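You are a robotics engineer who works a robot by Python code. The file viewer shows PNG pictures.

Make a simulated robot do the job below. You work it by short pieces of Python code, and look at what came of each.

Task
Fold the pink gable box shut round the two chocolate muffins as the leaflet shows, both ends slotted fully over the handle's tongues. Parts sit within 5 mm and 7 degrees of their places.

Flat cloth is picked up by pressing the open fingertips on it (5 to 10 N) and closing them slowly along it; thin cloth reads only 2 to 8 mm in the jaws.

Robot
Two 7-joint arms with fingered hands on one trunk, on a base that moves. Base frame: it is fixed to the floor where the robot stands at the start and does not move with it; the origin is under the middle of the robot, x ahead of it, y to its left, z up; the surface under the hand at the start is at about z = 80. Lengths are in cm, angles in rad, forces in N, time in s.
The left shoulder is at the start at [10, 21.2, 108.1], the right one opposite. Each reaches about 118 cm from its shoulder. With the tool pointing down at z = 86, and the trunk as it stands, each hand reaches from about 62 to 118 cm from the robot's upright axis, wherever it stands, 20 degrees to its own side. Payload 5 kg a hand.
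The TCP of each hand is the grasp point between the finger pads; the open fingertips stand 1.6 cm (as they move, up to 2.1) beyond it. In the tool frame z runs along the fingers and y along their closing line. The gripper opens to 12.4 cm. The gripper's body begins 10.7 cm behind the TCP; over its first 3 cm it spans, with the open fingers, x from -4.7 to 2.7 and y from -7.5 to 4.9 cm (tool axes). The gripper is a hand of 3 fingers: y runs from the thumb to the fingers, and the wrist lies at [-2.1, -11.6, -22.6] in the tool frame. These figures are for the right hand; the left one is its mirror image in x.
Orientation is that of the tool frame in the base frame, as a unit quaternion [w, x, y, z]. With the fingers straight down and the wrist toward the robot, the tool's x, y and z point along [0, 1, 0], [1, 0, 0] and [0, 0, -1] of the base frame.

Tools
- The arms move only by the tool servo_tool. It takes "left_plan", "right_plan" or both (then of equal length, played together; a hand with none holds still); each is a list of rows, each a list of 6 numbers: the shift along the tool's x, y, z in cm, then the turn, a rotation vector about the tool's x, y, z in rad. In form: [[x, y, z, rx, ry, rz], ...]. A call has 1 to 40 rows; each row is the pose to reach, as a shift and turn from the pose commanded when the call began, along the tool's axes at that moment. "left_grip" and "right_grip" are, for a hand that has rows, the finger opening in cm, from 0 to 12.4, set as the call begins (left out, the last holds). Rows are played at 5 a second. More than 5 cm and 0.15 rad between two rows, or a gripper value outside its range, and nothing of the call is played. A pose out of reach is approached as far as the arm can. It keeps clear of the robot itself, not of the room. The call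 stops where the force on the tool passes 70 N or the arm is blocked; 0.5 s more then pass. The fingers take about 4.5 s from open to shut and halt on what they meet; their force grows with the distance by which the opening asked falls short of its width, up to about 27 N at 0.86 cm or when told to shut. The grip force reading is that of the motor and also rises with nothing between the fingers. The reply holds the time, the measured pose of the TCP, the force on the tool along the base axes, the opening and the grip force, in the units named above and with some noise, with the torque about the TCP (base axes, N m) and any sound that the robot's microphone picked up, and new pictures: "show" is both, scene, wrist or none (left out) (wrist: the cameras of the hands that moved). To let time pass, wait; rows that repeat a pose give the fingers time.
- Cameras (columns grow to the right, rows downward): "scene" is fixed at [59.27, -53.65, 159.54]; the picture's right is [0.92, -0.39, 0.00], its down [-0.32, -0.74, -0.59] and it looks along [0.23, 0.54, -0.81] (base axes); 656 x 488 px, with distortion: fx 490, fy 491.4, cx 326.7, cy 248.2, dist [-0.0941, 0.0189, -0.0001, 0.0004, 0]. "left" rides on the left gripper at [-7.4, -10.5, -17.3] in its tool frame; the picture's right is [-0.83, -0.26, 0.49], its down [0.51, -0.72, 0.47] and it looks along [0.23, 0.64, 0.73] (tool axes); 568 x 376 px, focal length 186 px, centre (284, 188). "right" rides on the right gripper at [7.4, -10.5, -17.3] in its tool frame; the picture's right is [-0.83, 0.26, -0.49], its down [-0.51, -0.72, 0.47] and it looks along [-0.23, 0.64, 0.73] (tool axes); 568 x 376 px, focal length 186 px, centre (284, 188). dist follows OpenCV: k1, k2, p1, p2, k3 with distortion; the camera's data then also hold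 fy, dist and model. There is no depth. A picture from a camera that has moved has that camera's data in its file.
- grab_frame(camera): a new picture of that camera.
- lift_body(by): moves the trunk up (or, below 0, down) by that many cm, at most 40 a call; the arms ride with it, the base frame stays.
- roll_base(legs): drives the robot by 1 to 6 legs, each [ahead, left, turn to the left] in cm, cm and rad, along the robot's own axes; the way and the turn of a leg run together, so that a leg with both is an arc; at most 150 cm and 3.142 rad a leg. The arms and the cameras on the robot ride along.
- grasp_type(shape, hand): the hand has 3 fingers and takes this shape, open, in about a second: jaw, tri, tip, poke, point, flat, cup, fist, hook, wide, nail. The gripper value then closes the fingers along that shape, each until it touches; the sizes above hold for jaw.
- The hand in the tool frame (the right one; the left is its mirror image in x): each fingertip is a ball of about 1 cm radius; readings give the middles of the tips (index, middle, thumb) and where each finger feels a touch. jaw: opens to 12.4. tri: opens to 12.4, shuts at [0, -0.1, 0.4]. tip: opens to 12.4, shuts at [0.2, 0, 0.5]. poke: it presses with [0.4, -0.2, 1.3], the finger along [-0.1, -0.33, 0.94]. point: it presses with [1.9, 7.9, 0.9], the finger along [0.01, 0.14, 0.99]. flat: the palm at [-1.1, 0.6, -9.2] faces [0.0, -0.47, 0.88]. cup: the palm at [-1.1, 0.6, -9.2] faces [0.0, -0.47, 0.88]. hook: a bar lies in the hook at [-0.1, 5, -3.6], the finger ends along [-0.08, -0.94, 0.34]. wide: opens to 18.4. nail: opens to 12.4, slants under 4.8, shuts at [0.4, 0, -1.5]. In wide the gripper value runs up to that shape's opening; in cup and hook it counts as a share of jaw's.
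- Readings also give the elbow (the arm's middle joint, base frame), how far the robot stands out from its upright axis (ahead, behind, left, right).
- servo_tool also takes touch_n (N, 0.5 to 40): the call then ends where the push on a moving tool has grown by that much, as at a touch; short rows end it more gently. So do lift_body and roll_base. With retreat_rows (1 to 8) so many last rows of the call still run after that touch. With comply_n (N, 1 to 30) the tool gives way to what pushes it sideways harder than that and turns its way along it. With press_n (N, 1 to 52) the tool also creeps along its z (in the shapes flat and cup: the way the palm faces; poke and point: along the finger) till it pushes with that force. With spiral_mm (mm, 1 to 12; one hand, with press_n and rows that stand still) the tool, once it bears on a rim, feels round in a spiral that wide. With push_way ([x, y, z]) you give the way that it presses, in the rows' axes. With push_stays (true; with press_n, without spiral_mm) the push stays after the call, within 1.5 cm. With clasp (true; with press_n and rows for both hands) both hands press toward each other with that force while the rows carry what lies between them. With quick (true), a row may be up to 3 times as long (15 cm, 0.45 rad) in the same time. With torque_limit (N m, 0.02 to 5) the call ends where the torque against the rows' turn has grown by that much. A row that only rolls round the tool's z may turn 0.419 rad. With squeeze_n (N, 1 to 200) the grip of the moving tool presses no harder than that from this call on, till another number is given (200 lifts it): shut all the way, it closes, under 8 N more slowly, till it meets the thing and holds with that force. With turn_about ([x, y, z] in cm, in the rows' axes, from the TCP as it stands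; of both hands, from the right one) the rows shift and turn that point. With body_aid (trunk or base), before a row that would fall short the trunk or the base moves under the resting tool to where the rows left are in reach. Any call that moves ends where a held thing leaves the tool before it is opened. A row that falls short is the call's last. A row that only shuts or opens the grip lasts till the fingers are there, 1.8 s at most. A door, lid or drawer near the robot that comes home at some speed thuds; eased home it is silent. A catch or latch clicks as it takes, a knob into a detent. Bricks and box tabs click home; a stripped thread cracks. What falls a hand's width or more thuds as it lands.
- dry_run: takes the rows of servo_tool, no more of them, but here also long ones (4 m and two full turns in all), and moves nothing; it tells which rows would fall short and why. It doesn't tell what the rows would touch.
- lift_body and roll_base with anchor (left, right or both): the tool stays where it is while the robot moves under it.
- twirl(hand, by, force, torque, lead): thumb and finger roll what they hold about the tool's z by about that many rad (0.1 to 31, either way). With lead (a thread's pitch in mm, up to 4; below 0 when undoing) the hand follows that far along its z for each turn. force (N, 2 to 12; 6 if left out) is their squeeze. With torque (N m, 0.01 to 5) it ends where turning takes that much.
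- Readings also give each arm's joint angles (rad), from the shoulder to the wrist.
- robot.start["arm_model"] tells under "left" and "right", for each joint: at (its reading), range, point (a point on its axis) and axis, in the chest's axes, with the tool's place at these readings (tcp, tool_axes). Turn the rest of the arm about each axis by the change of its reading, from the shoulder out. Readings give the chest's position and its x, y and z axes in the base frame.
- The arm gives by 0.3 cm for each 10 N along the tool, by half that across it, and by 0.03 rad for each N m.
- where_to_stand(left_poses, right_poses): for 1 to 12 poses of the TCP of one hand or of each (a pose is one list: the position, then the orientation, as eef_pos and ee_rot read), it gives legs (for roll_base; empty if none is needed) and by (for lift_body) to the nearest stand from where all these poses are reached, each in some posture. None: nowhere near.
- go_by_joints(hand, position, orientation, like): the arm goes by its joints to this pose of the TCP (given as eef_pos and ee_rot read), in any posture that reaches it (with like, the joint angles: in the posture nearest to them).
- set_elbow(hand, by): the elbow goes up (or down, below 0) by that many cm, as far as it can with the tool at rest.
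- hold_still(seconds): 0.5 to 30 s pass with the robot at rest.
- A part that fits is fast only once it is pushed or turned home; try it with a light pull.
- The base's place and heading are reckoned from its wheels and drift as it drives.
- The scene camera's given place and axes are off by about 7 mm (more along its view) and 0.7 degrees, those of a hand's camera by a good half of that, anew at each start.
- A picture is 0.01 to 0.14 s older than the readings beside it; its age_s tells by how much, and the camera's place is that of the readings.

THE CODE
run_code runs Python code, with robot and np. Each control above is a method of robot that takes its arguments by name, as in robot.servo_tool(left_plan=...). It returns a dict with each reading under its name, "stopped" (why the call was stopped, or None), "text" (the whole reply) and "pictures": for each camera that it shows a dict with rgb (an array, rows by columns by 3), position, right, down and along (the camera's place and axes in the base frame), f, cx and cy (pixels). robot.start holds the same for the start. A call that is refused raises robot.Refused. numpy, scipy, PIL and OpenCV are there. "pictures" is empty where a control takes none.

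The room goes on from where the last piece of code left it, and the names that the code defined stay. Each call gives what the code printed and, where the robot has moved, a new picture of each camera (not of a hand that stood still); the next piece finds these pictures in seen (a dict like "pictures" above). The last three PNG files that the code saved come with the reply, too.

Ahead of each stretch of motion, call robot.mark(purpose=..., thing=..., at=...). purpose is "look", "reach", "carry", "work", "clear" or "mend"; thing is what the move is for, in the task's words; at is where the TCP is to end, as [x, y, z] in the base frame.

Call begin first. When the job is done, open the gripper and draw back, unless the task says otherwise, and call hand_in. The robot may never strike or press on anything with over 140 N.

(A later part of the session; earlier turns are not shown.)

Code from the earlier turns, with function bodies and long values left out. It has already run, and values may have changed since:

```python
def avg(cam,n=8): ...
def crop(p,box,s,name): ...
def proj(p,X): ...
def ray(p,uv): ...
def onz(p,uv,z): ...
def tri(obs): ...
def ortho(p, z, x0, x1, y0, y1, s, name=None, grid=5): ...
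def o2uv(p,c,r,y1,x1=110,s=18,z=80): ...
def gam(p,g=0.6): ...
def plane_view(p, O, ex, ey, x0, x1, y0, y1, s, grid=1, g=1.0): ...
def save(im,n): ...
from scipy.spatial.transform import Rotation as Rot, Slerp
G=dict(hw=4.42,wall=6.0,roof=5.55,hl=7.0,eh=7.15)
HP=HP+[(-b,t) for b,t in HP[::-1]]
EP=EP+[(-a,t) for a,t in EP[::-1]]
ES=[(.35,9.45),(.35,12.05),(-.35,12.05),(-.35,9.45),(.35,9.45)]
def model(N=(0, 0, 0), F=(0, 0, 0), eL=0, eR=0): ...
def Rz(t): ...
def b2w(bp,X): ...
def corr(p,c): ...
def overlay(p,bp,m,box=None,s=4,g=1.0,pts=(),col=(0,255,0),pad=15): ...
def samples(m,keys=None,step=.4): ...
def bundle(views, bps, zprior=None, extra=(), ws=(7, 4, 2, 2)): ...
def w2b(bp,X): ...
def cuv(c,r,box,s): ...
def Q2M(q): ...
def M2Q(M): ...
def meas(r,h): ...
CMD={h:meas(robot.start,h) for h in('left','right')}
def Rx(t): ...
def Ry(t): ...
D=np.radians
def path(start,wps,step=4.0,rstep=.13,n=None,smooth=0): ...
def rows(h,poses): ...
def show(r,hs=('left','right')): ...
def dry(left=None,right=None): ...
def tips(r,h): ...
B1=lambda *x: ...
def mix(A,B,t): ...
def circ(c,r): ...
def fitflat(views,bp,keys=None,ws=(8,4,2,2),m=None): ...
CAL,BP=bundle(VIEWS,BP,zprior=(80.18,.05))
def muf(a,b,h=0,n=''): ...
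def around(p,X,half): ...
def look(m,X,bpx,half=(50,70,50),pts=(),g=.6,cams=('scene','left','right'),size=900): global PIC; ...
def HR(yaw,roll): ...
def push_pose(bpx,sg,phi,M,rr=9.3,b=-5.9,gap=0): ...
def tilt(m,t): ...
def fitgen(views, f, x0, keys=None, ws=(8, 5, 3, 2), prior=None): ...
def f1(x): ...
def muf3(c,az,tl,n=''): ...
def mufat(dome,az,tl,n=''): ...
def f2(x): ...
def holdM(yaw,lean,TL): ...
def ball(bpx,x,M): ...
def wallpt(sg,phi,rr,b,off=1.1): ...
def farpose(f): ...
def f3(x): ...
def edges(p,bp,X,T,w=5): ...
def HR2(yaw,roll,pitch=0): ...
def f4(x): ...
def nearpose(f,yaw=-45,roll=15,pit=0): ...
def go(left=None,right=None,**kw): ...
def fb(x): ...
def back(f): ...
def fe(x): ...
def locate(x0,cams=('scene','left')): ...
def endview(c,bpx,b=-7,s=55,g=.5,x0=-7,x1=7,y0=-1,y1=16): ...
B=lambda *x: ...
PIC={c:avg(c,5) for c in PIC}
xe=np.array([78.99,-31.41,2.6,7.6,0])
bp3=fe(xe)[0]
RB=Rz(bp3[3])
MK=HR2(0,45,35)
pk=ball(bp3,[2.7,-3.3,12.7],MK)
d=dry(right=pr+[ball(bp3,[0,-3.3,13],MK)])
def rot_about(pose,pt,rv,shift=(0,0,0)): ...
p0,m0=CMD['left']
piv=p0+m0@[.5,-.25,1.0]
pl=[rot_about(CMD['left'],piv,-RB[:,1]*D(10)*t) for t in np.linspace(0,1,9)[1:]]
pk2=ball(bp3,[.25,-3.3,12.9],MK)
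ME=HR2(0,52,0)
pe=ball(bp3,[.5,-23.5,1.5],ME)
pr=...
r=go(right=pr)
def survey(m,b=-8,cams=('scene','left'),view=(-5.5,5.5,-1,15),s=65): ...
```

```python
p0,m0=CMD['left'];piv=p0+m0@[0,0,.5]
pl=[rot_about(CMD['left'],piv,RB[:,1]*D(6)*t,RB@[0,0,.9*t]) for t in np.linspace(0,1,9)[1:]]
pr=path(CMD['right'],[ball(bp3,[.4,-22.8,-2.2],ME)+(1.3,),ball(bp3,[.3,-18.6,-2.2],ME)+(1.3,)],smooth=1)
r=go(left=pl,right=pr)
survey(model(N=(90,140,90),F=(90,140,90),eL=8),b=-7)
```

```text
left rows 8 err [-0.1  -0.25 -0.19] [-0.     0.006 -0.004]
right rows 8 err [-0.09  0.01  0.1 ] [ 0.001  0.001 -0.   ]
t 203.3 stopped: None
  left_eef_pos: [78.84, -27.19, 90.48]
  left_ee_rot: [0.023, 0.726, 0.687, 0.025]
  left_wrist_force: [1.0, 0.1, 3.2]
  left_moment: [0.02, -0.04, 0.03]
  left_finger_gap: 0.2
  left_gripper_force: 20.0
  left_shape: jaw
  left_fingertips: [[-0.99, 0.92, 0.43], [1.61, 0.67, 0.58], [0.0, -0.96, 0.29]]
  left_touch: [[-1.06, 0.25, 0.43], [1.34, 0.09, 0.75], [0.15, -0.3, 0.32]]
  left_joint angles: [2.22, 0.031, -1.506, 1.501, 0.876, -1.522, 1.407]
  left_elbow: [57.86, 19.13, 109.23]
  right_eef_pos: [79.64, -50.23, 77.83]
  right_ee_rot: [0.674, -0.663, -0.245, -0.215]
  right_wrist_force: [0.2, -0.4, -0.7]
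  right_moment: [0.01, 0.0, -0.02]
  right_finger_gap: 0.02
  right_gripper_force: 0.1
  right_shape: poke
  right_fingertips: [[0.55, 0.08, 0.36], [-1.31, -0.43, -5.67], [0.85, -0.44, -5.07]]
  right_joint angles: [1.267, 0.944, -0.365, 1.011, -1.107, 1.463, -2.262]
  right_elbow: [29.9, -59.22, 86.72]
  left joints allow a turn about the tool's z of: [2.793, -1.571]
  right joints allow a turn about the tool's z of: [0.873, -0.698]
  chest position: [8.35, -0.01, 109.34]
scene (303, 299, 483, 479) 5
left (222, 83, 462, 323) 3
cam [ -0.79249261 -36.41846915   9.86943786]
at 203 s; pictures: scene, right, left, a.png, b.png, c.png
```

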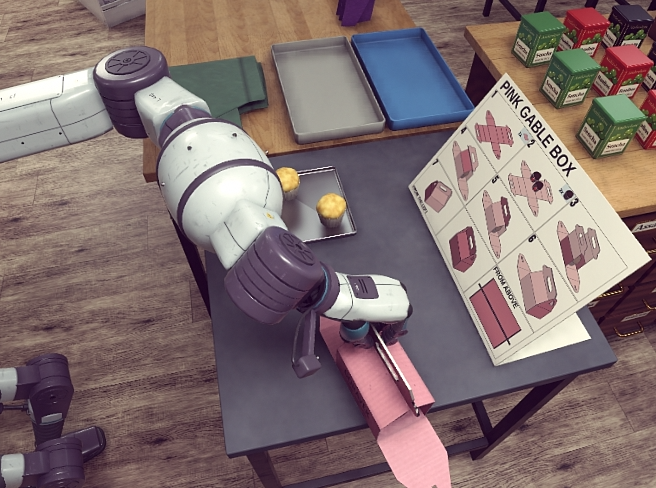

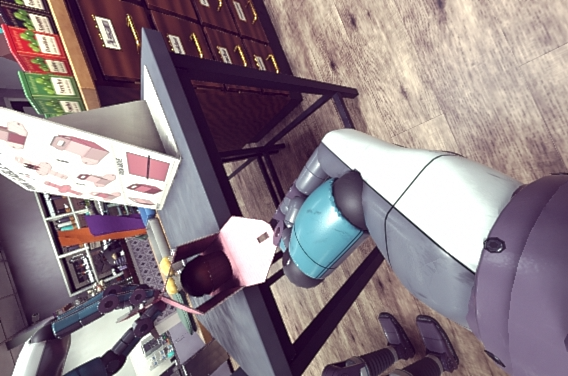

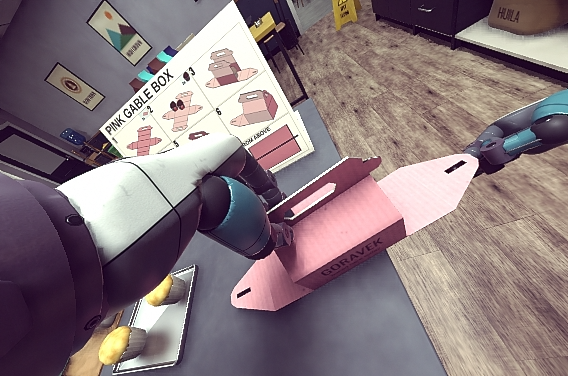

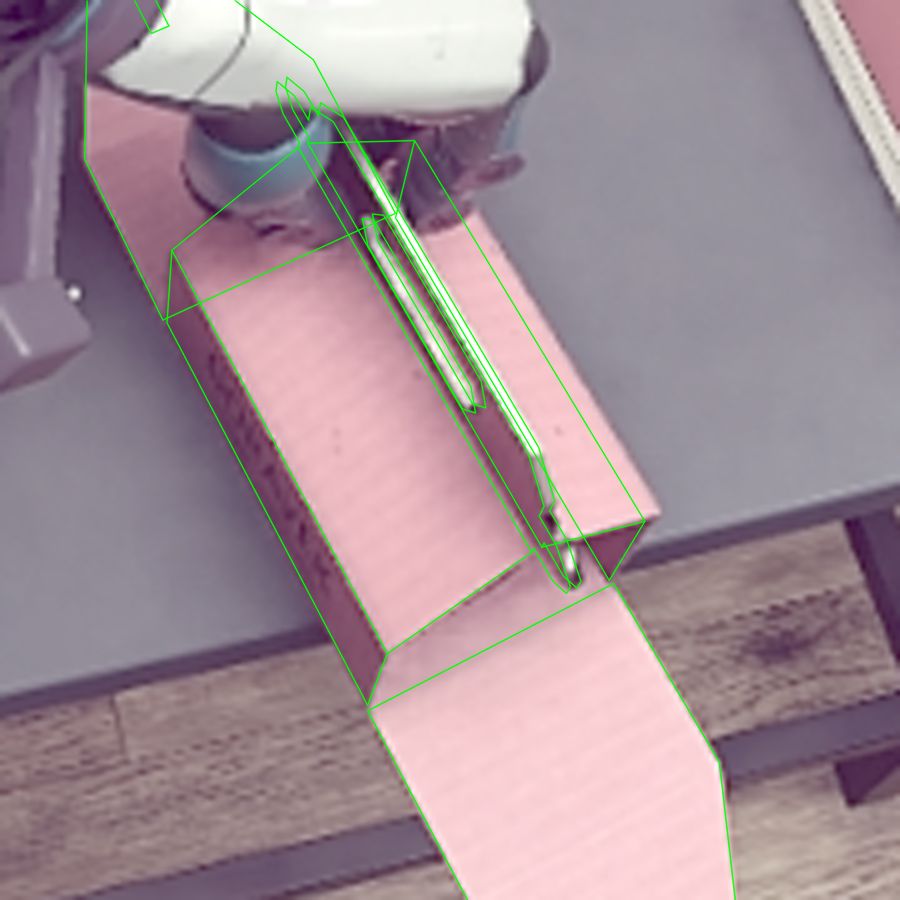

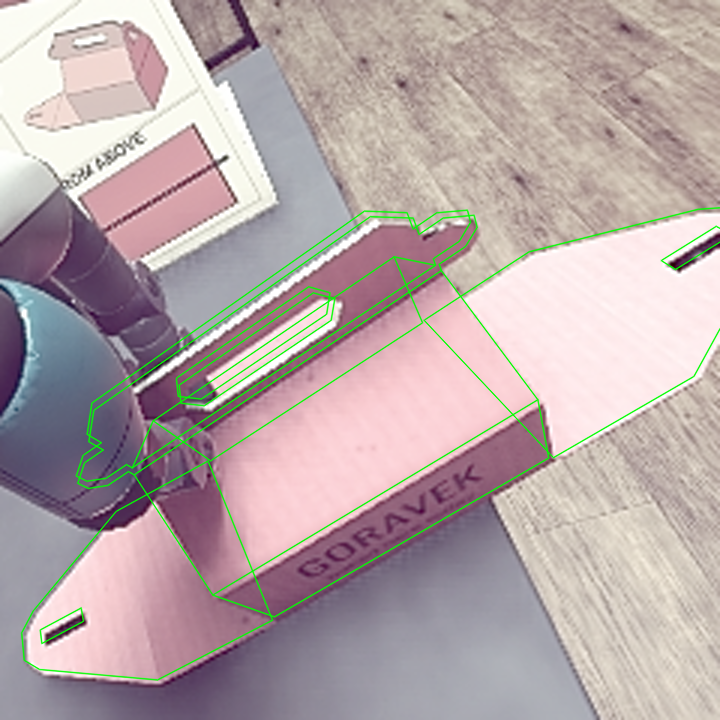

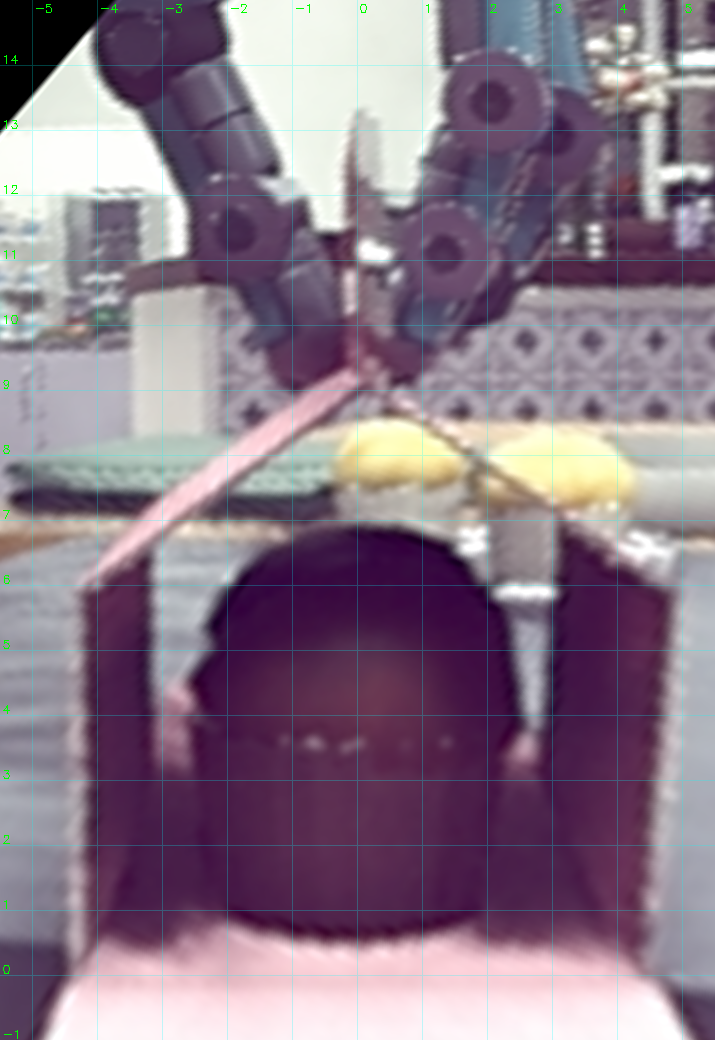

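```python
def endpt(sg,phi,rr,a=0,off=1.25):
    t=D(phi);return np.array([a,sg*G['eh'],0])+rr*np.array([0,sg*np.cos(t),np.sin(t)])-off*np.array([0,-sg*np.sin(t),np.cos(t)])
def rend(f): return ball(bp3,endpt(-1,f,np.interp(f,[0,30,60,78],[11.3,10.6,8.8,8.0]),np.interp(f,[-5,0,50,70],[.3,.9,.9,0]),np.interp(f,[30,80],[1.25,1.4])),ME)
robot.mark(purpose='work',thing="box's right end",at=rend(90)[0].tolist())
p0,m0=CMD['left']
r=go(left=path(CMD['left'],[(p0+RB@[-.27,0,.08],m0)],n=3),right=[rend(f) for f in[-1,3,8,14,20,26,32,38]],quiet=True)
ok=r['left_wrist_force'][2]<9;print(r['left_wrist_force'],r['right_wrist_force'])
survey(model(N=(90,141,90),F=(90,141,90),eL=8,eR=38),b=-7)
```

```text
left rows 8 err [ 0.05 -0.1  -0.3 ] [-0.     0.006 -0.004]
right rows 8 err [0.03 0.13 0.15] [ 0.001 -0.001 -0.002]
[-0.8, 0.1, 1.9] [0.6, -0.7, 0.5]
scene (303, 299, 483, 479) 5
left (221, 82, 461, 322) 3
cam [ -0.27917967 -33.78089995  17.27688354]
at 205 s; pictures: scene, right, a.png, b.png, c.png
```

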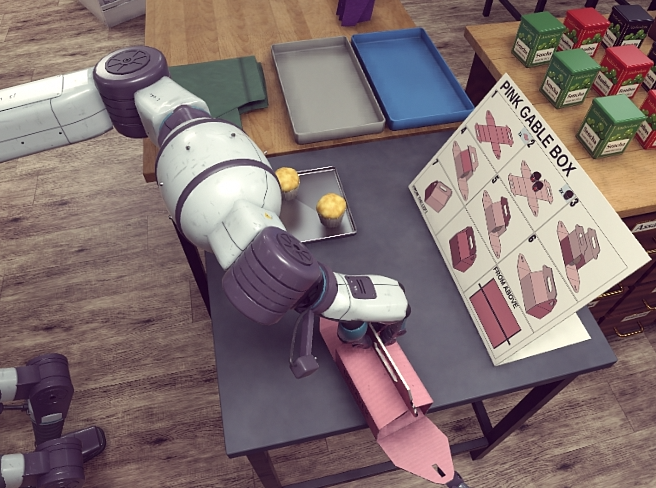

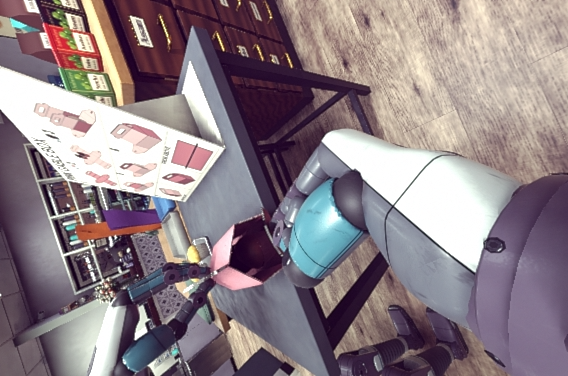

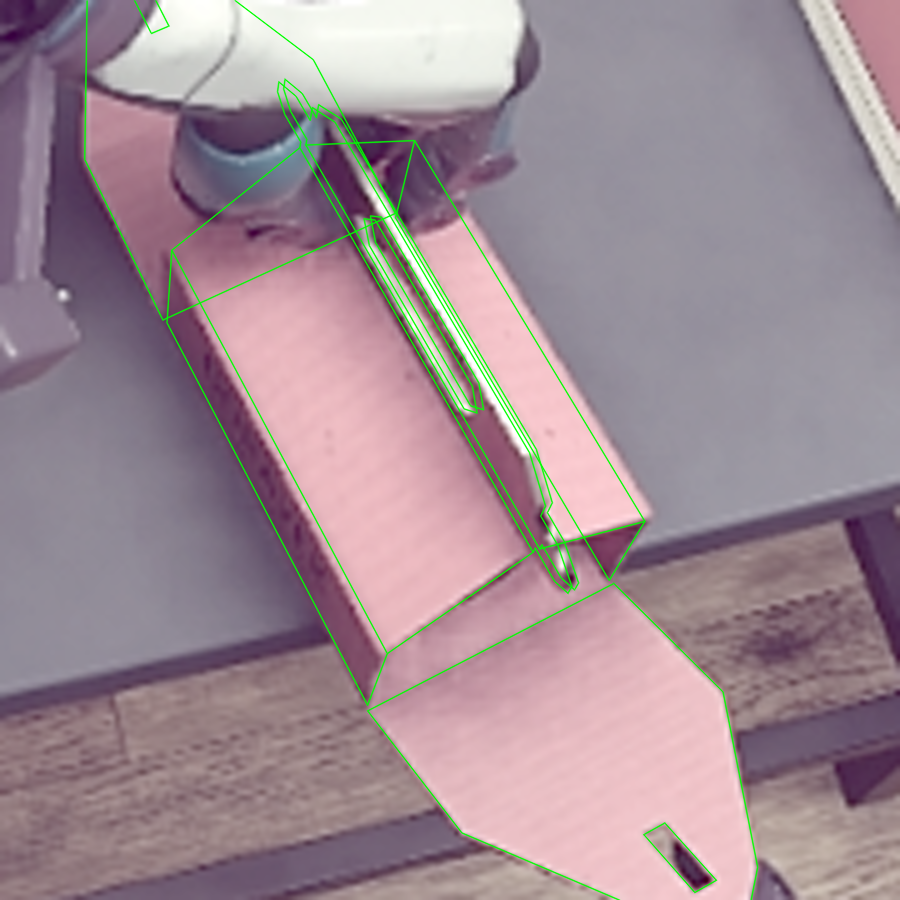

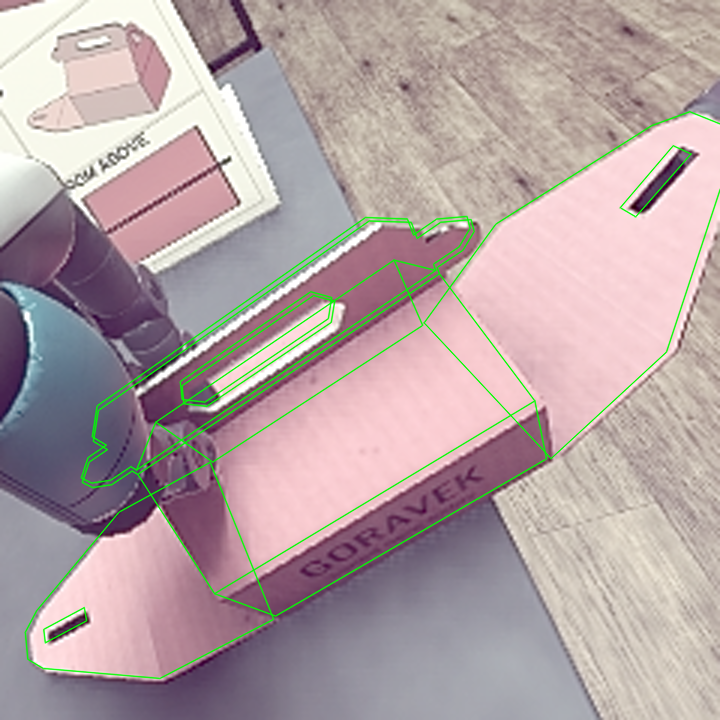

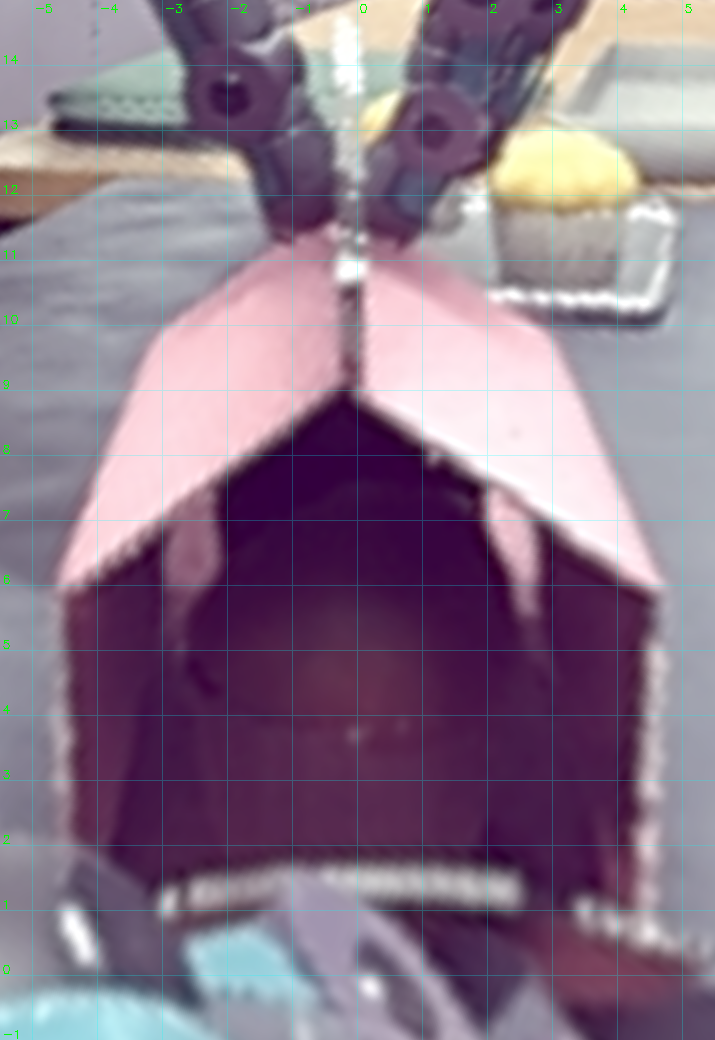

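```python
p0,m0=CMD['left']
r=go(left=path(CMD['left'],[(p0+RB@[.03,0,.22],m0)],n=3),right=[rend(f) for f in[44,50,56,62,68,73,77,79.5]],touch_n=5)
survey(model(N=(90,141,90),F=(90,141,90),eL=8,eR=80),b=-8.8,view=(-3.5,3.5,7,15),s=120)
```

```text
left rows 8 err [-0.   -0.17 -0.39] [-0.     0.006 -0.004]
right rows 8 err [-0.12  0.07  0.22] [ 0.002  0.001 -0.003]
t 209.0 stopped: None
  left_eef_pos: [78.7, -27.12, 90.58]
  left_ee_rot: [0.023, 0.726, 0.687, 0.025]
  left_wrist_force: [-0.1, 0.9, 2.2]
  left_moment: [0.0, 0.02, -0.01]
  left_finger_gap: 0.24
  left_gripper_force: 20.2
  left_shape: jaw
  left_fingertips: [[-0.99, 0.92, 0.43], [1.61, 0.67, 0.58], [0.04, -0.99, 0.25]]
  left_touch: [[-1.02, 0.18, 0.23], [1.41, 0.01, 0.53], [0.12, -0.28, 0.33]]
  left_joint angles: [2.222, 0.031, -1.503, 1.504, 0.878, -1.529, 1.407]
  left_elbow: [57.83, 19.2, 109.28]
  right_eef_pos: [78.92, -41.63, 87.7]
  right_ee_rot: [0.674, -0.663, -0.244, -0.216]
  right_wrist_force: [0.4, -0.1, -0.1]
  right_moment: [0.0, 0.01, 0.04]
  right_finger_gap: 0.02
  right_gripper_force: 0.0
  right_shape: poke
  right_fingertips: [[0.38, 0.16, 0.45], [-1.31, -0.43, -5.67], [0.75, -0.39, -4.93]]
  right_touch: [[0.81, 0.64, 1.54], -, -]
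  right_joint angles: [1.232, 1.016, -0.342, 1.36, -1.094, 1.34, -1.979]
  right_elbow: [27.67, -61.38, 88.6]
  left joints allow a turn about the tool's z of: [2.793, -1.571]
  right joints allow a turn about the tool's z of: [1.222, -1.047]
  chest position: [8.36, -0.0, 109.33]
scene (303, 299, 483, 479) 5
left (221, 82, 461, 322) 3
cam [ -1.19752837 -27.80493951  19.64210742]
at 209 s; pictures: scene, right, a.png, b.png, c.png
```

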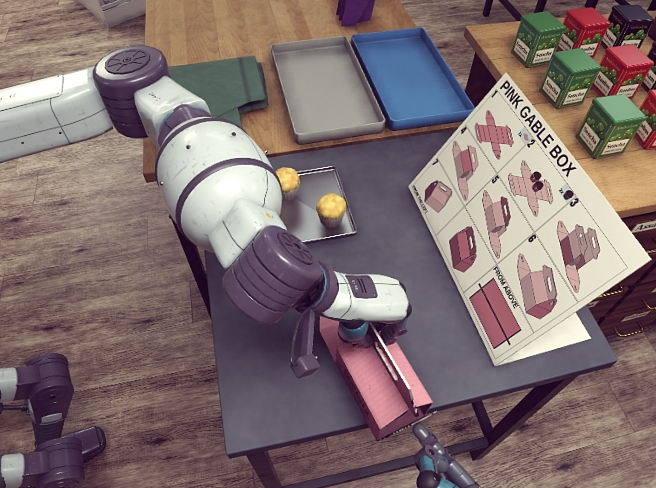

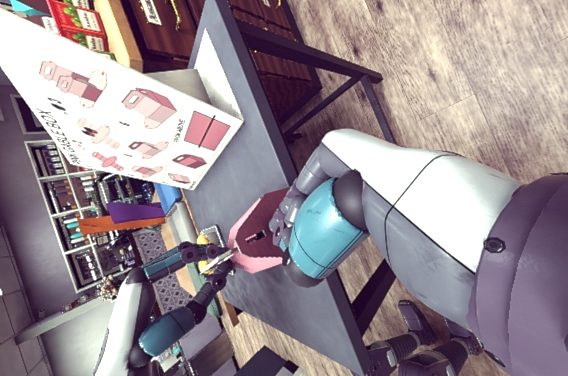

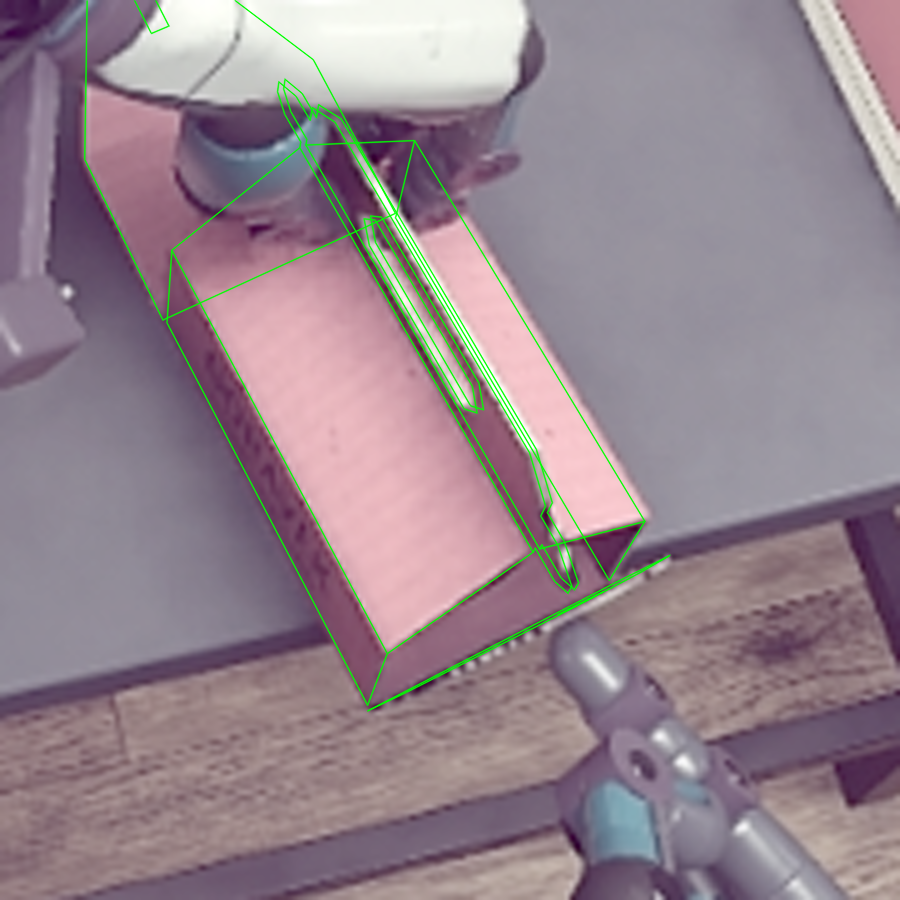

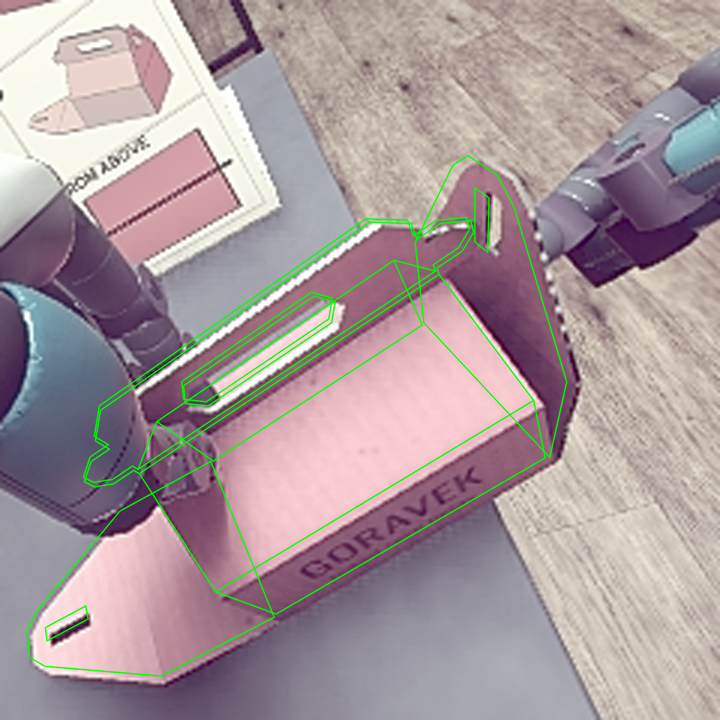

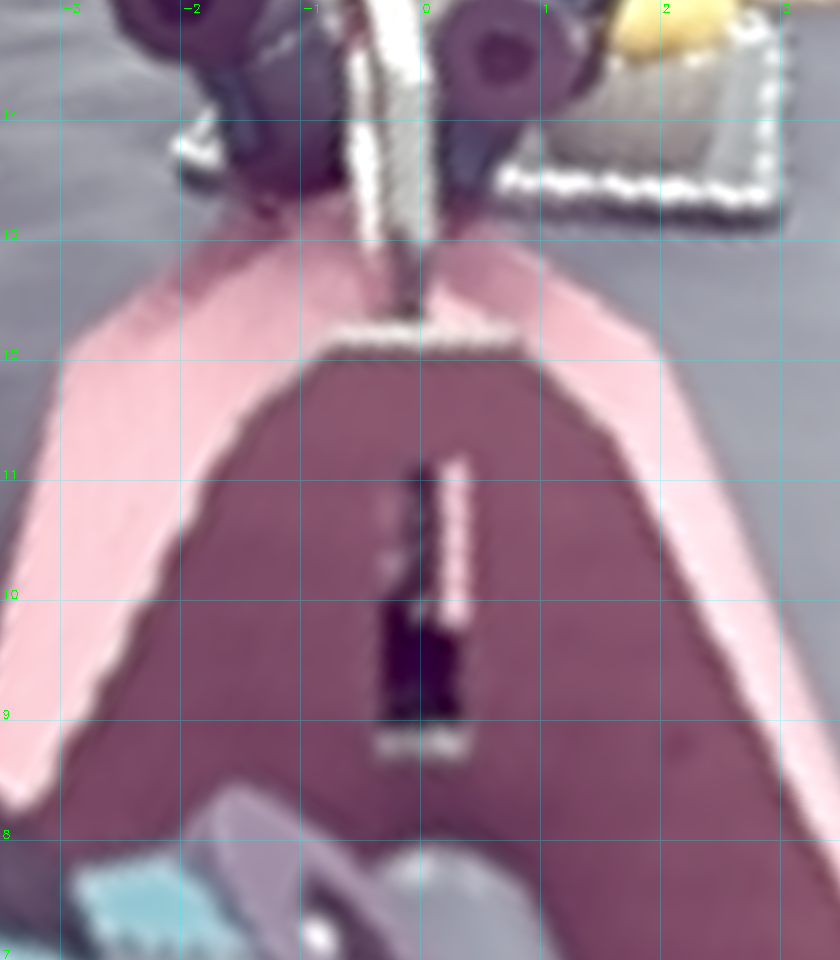

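```python
import inspect
print(G, HP, EP, ES)
m=model((90,141,90),(90,141,90),8,79)
survey(m,b=-8.6)
```

```text
{'hw': 4.42, 'wall': 6.0, 'roof': 5.55, 'hl': 7.0, 'eh': 7.15} [(7, 0), (7, 0.4), (8.05, 0.4), (8.6, 0.95), (8.6, 1.6), (7.6, 2.4), (6.7, 2.4), (6.7, 3.25), (5.5, 4.45), (-5.5, 4.45), (-6.7, 3.25), (-6.7, 2.4), (-7.6, 2.4), (-8.6, 1.6), (-8.6, 0.95), (-8.05, 0.4), (-7, 0.4), (-7, 0)] [(4.5, 0), (4.5, 6.2), (1.5, 12.35), (0.7, 13.2), (-0.7, 13.2), (-1.5, 12.35), (-4.5, 6.2), (-4.5, 0)] [(0.35, 9.45), (0.35, 12.05), (-0.35, 12.05), (-0.35, 9.45), (0.35, 9.45)]
scene (303, 299, 483, 479) 5
left (221, 82, 461, 322) 3
cam [ -1.19752837 -27.80493951  19.64210742]
at 209 s; pictures: a.png, b.png, c.png
```

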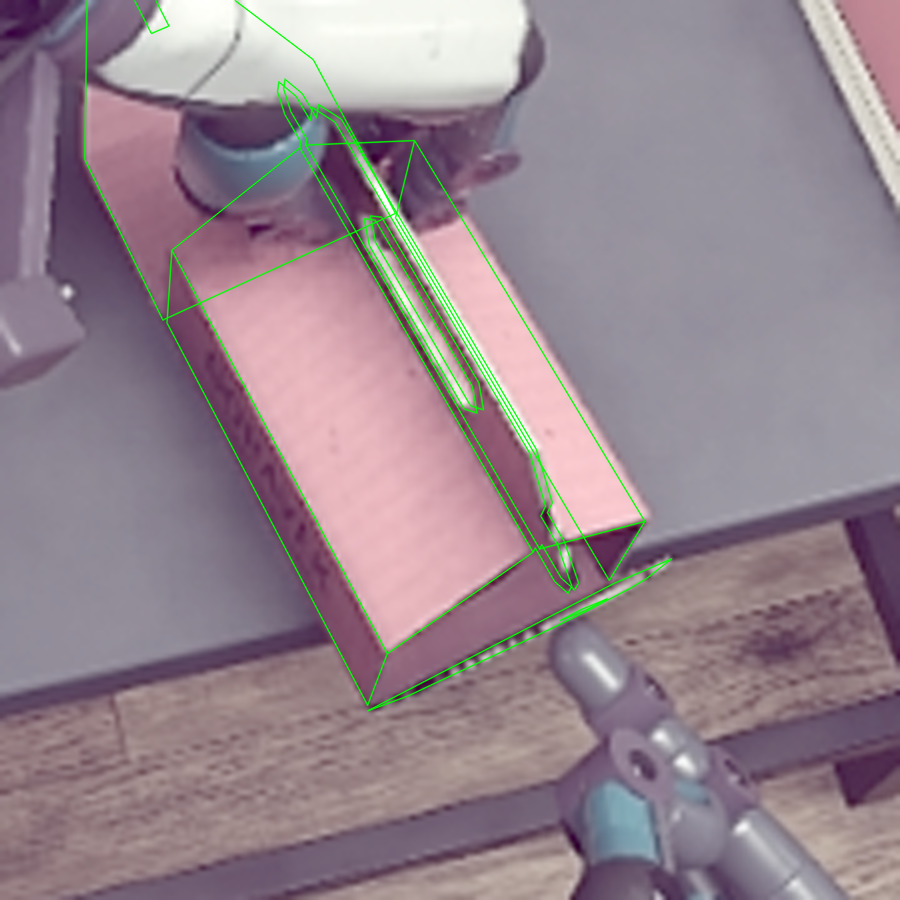

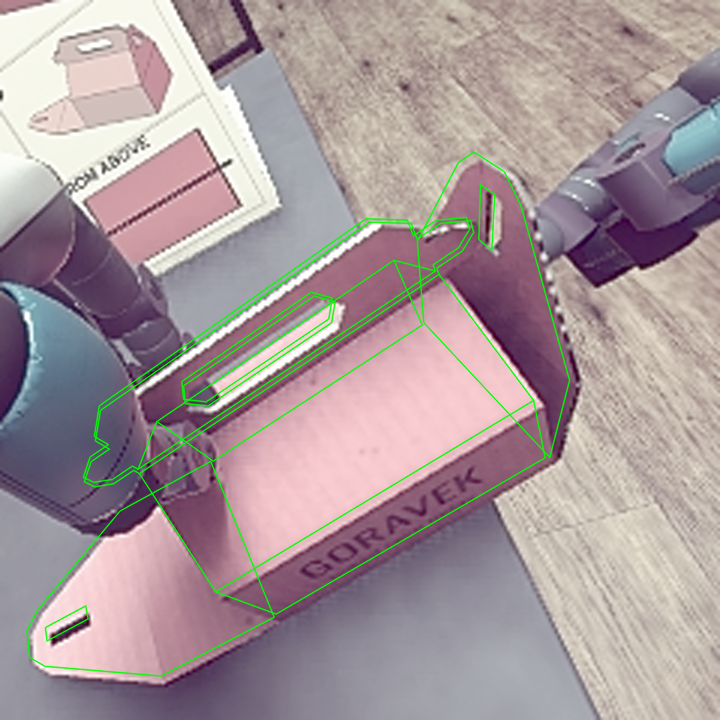

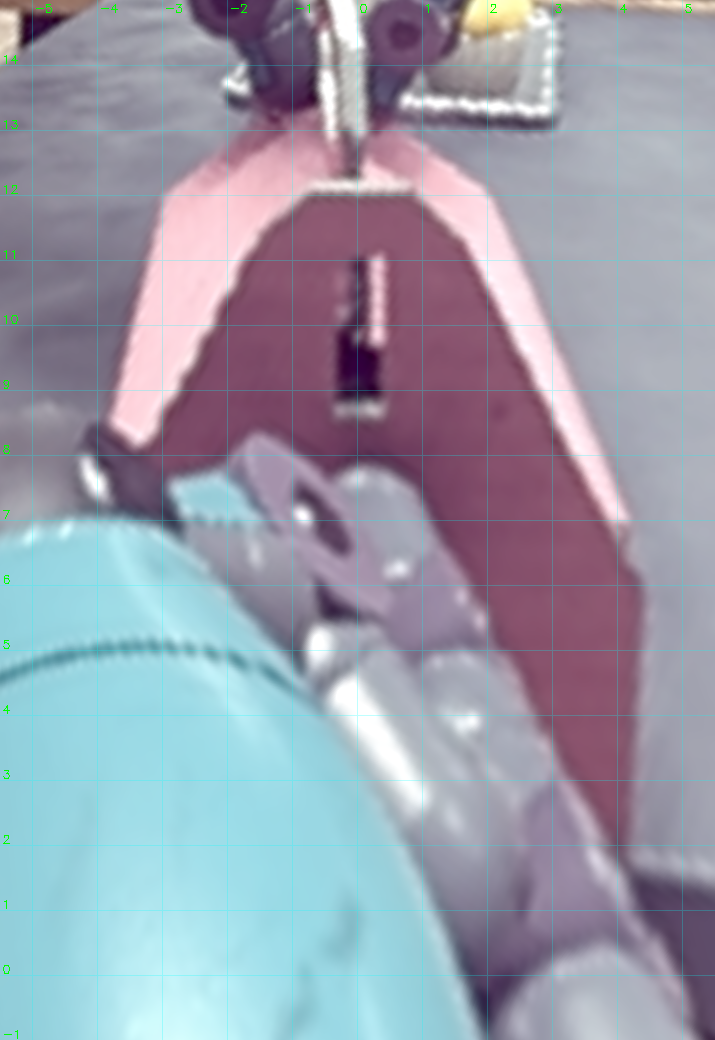

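```python
robot.mark(purpose='work',thing='right end of the gable box',at=list(rend(91)[0]))
L1=(CMD['left'][0]+RB@np.array([.08,0,.15]),CMD['left'][1])
R=[rend(f) for f in (80,80.7,81.4,82.1,82.8,83.5,84.2,85)]
r=go(left=[L1]*len(R),right=R,touch_n=5)
m=model((90,141,90),(90,141,90),8,85)
survey(m,b=-8.3,view=(-3,3,7,14),s=120)
```

```text
left rows 8 err [-0.12 -0.24 -0.35] [-0.     0.006 -0.004]
right rows 8 err [-0.17 -0.09  0.04] [ 0.002  0.001 -0.003]
t 210.9 stopped: None
  left_eef_pos: [78.66, -27.18, 90.77]
  left_ee_rot: [0.023, 0.726, 0.687, 0.025]
  left_wrist_force: [-0.2, 0.3, 0.3]
  left_moment: [0.04, -0.01, -0.04]
  left_finger_gap: 0.24
  left_gripper_force: 19.9
  left_shape: jaw
  left_fingertips: [[-0.99, 0.92, 0.43], [1.61, 0.67, 0.58], [0.04, -0.99, 0.25]]
  left_touch: [[-1.05, 0.15, 0.33], [1.47, 0.04, 0.43], [0.01, -0.34, 0.33]]
  left_joint angles: [2.224, 0.031, -1.501, 1.503, 0.88, -1.529, 1.405]
  left_elbow: [57.83, 19.2, 109.28]
  right_eef_pos: [78.84, -41.05, 87.75]
  right_ee_rot: [0.674, -0.663, -0.244, -0.216]
  right_wrist_force: [-0.2, -0.8, 0.2]
  right_moment: [0.0, -0.01, 0.01]
  right_finger_gap: 0.02
  right_gripper_force: 0.1
  right_shape: poke
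  right_fingertips: [[0.48, -0.05, 0.38], [-1.31, -0.43, -5.67], [0.75, -0.39, -4.93]]
  right_touch: [[0.8, 0.36, 1.54], -, -]
  right_joint angles: [1.23, 1.016, -0.344, 1.375, -1.098, 1.33, -1.965]
  right_elbow: [27.42, -60.92, 88.47]
  left joints allow a turn about the tool's z of: [2.793, -1.571]
  right joints allow a turn about the tool's z of: [1.222, -1.047]
  chest position: [8.36, -0.0, 109.33]
scene (303, 299, 483, 479) 5
left (223, 84, 463, 324) 3
cam [ -1.20572401 -27.10001213  19.93385474]
at 211 s; pictures: scene, right, a.png, b.png, c.png
```

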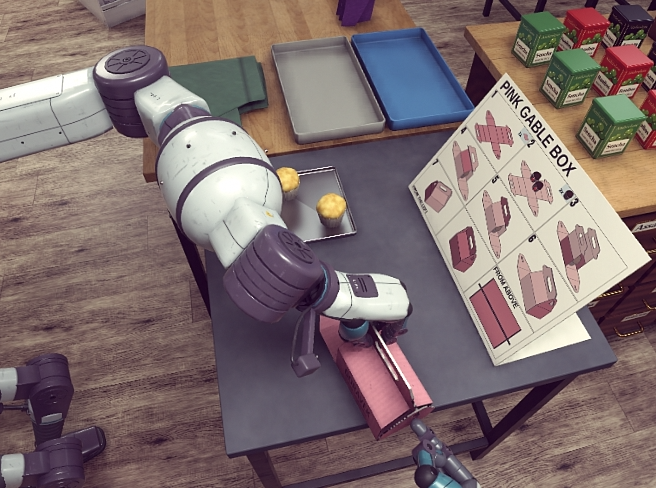

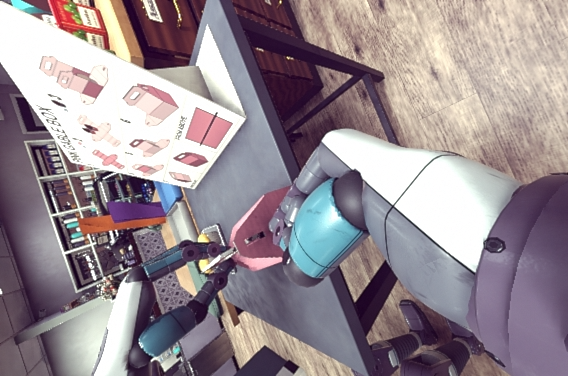

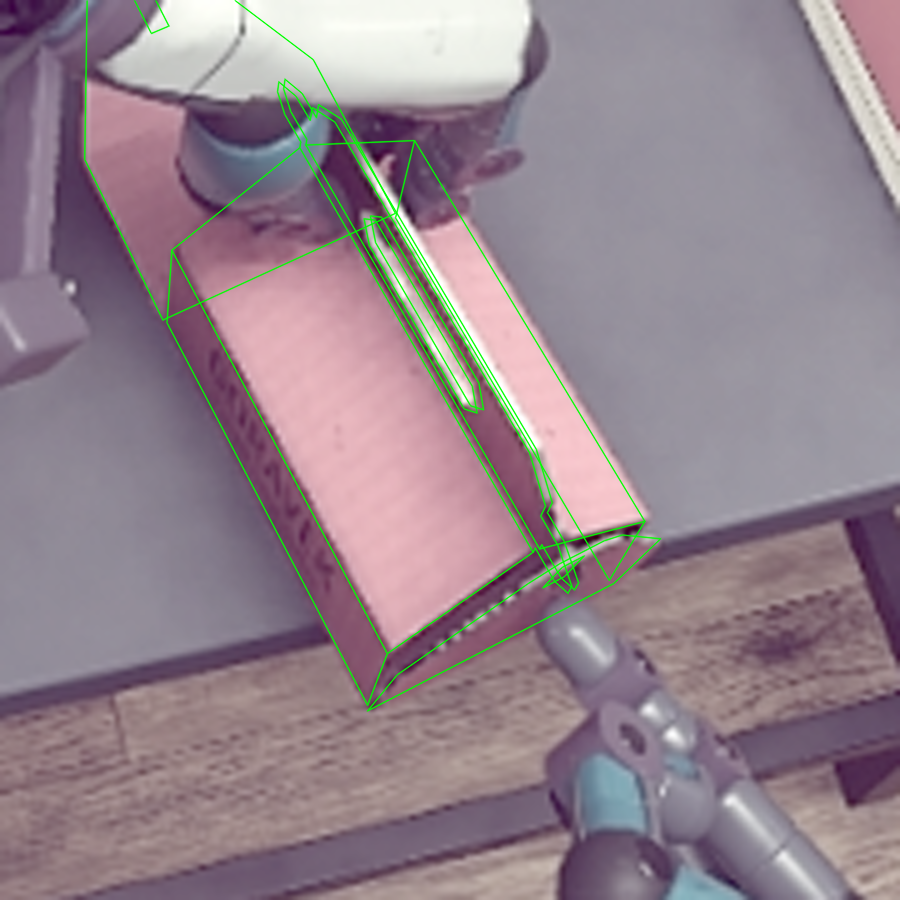

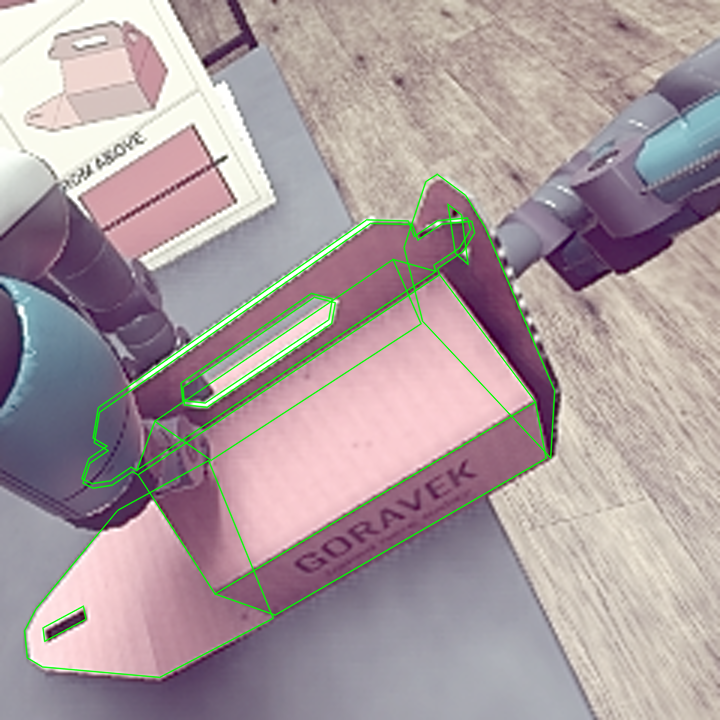

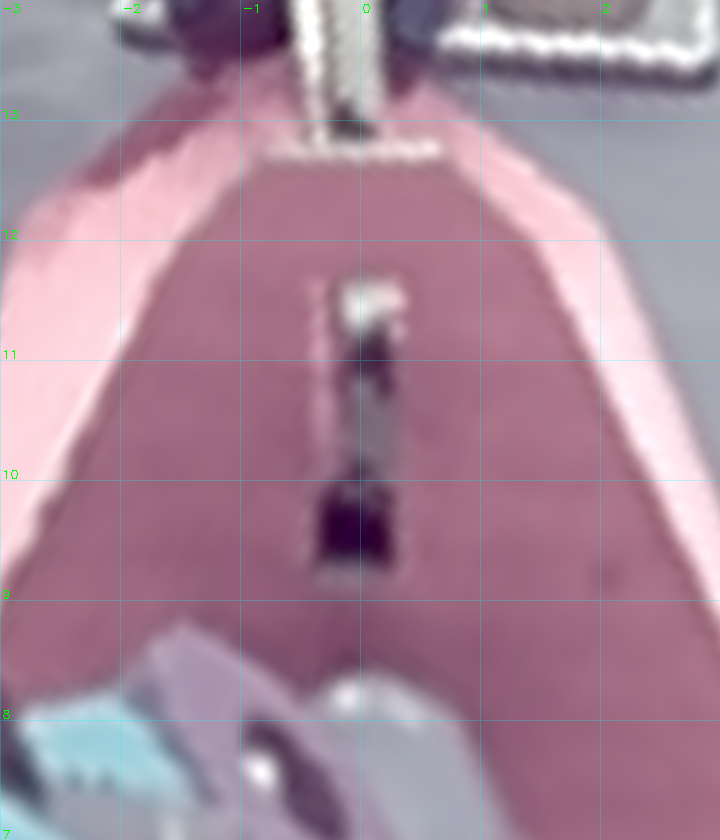

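```python
R=[rend(f) for f in (86,87,88,89,90,90.7,91.4,92)]
r=go(right=R,touch_n=6,quiet=True);show(r)
m=model((90,141,90),(90,141,90),8,90)
survey(m,b=-7.5,view=(-3,3,7,14),s=120)
```

```text
right rows 8 err [-0.07 -0.01  0.12] [ 0.002  0.001 -0.003]
t 213.0 stopped: None
  left_eef_pos: [78.66, -27.17, 90.77]
  left_ee_rot: [0.023, 0.726, 0.687, 0.025]
  left_wrist_force: [-0.9, 1.1, 2.1]
  left_moment: [0.01, -0.01, 0.0]
  left_finger_gap: 0.24
  left_gripper_force: 20.2
  left_shape: jaw
  left_fingertips: [[-0.99, 0.92, 0.43], [1.61, 0.67, 0.58], [0.09, -1.03, 0.18]]
  left_touch: [[-1.04, 0.23, 0.3], [1.52, 0.04, 0.41], [0.09, -0.25, 0.27]]
  left_joint angles: [2.224, 0.031, -1.501, 1.503, 0.88, -1.529, 1.403]
  left_elbow: [57.86, 19.01, 109.34]
  right_eef_pos: [78.89, -40.01, 88.03]
  right_ee_rot: [0.674, -0.663, -0.244, -0.216]
  right_wrist_force: [0.4, -1.1, -1.1]
  right_moment: [0.01, 0.02, -0.03]
  right_finger_gap: 0.02
  right_gripper_force: 0.1
  right_shape: poke
  right_fingertips: [[0.5, -0.15, 0.29], [-1.31, -0.43, -5.67], [0.93, -0.46, -5.02]]
  right_touch: [[0.85, 0.11, 1.42], -, -]
  right_joint angles: [1.23, 1.012, -0.347, 1.395, -1.105, 1.318, -1.948]
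  right_elbow: [27.48, -61.15, 88.11]
  right joints allow a turn about the tool's z of: [1.222, -1.047]
  chest position: [8.36, -0.01, 109.33]
scene (303, 299, 483, 479) 5
left (223, 84, 463, 324) 3
cam [ -0.88854587 -26.13602186  20.0747956 ]
at 213 s; pictures: scene, right, a.png, b.png, c.png
```

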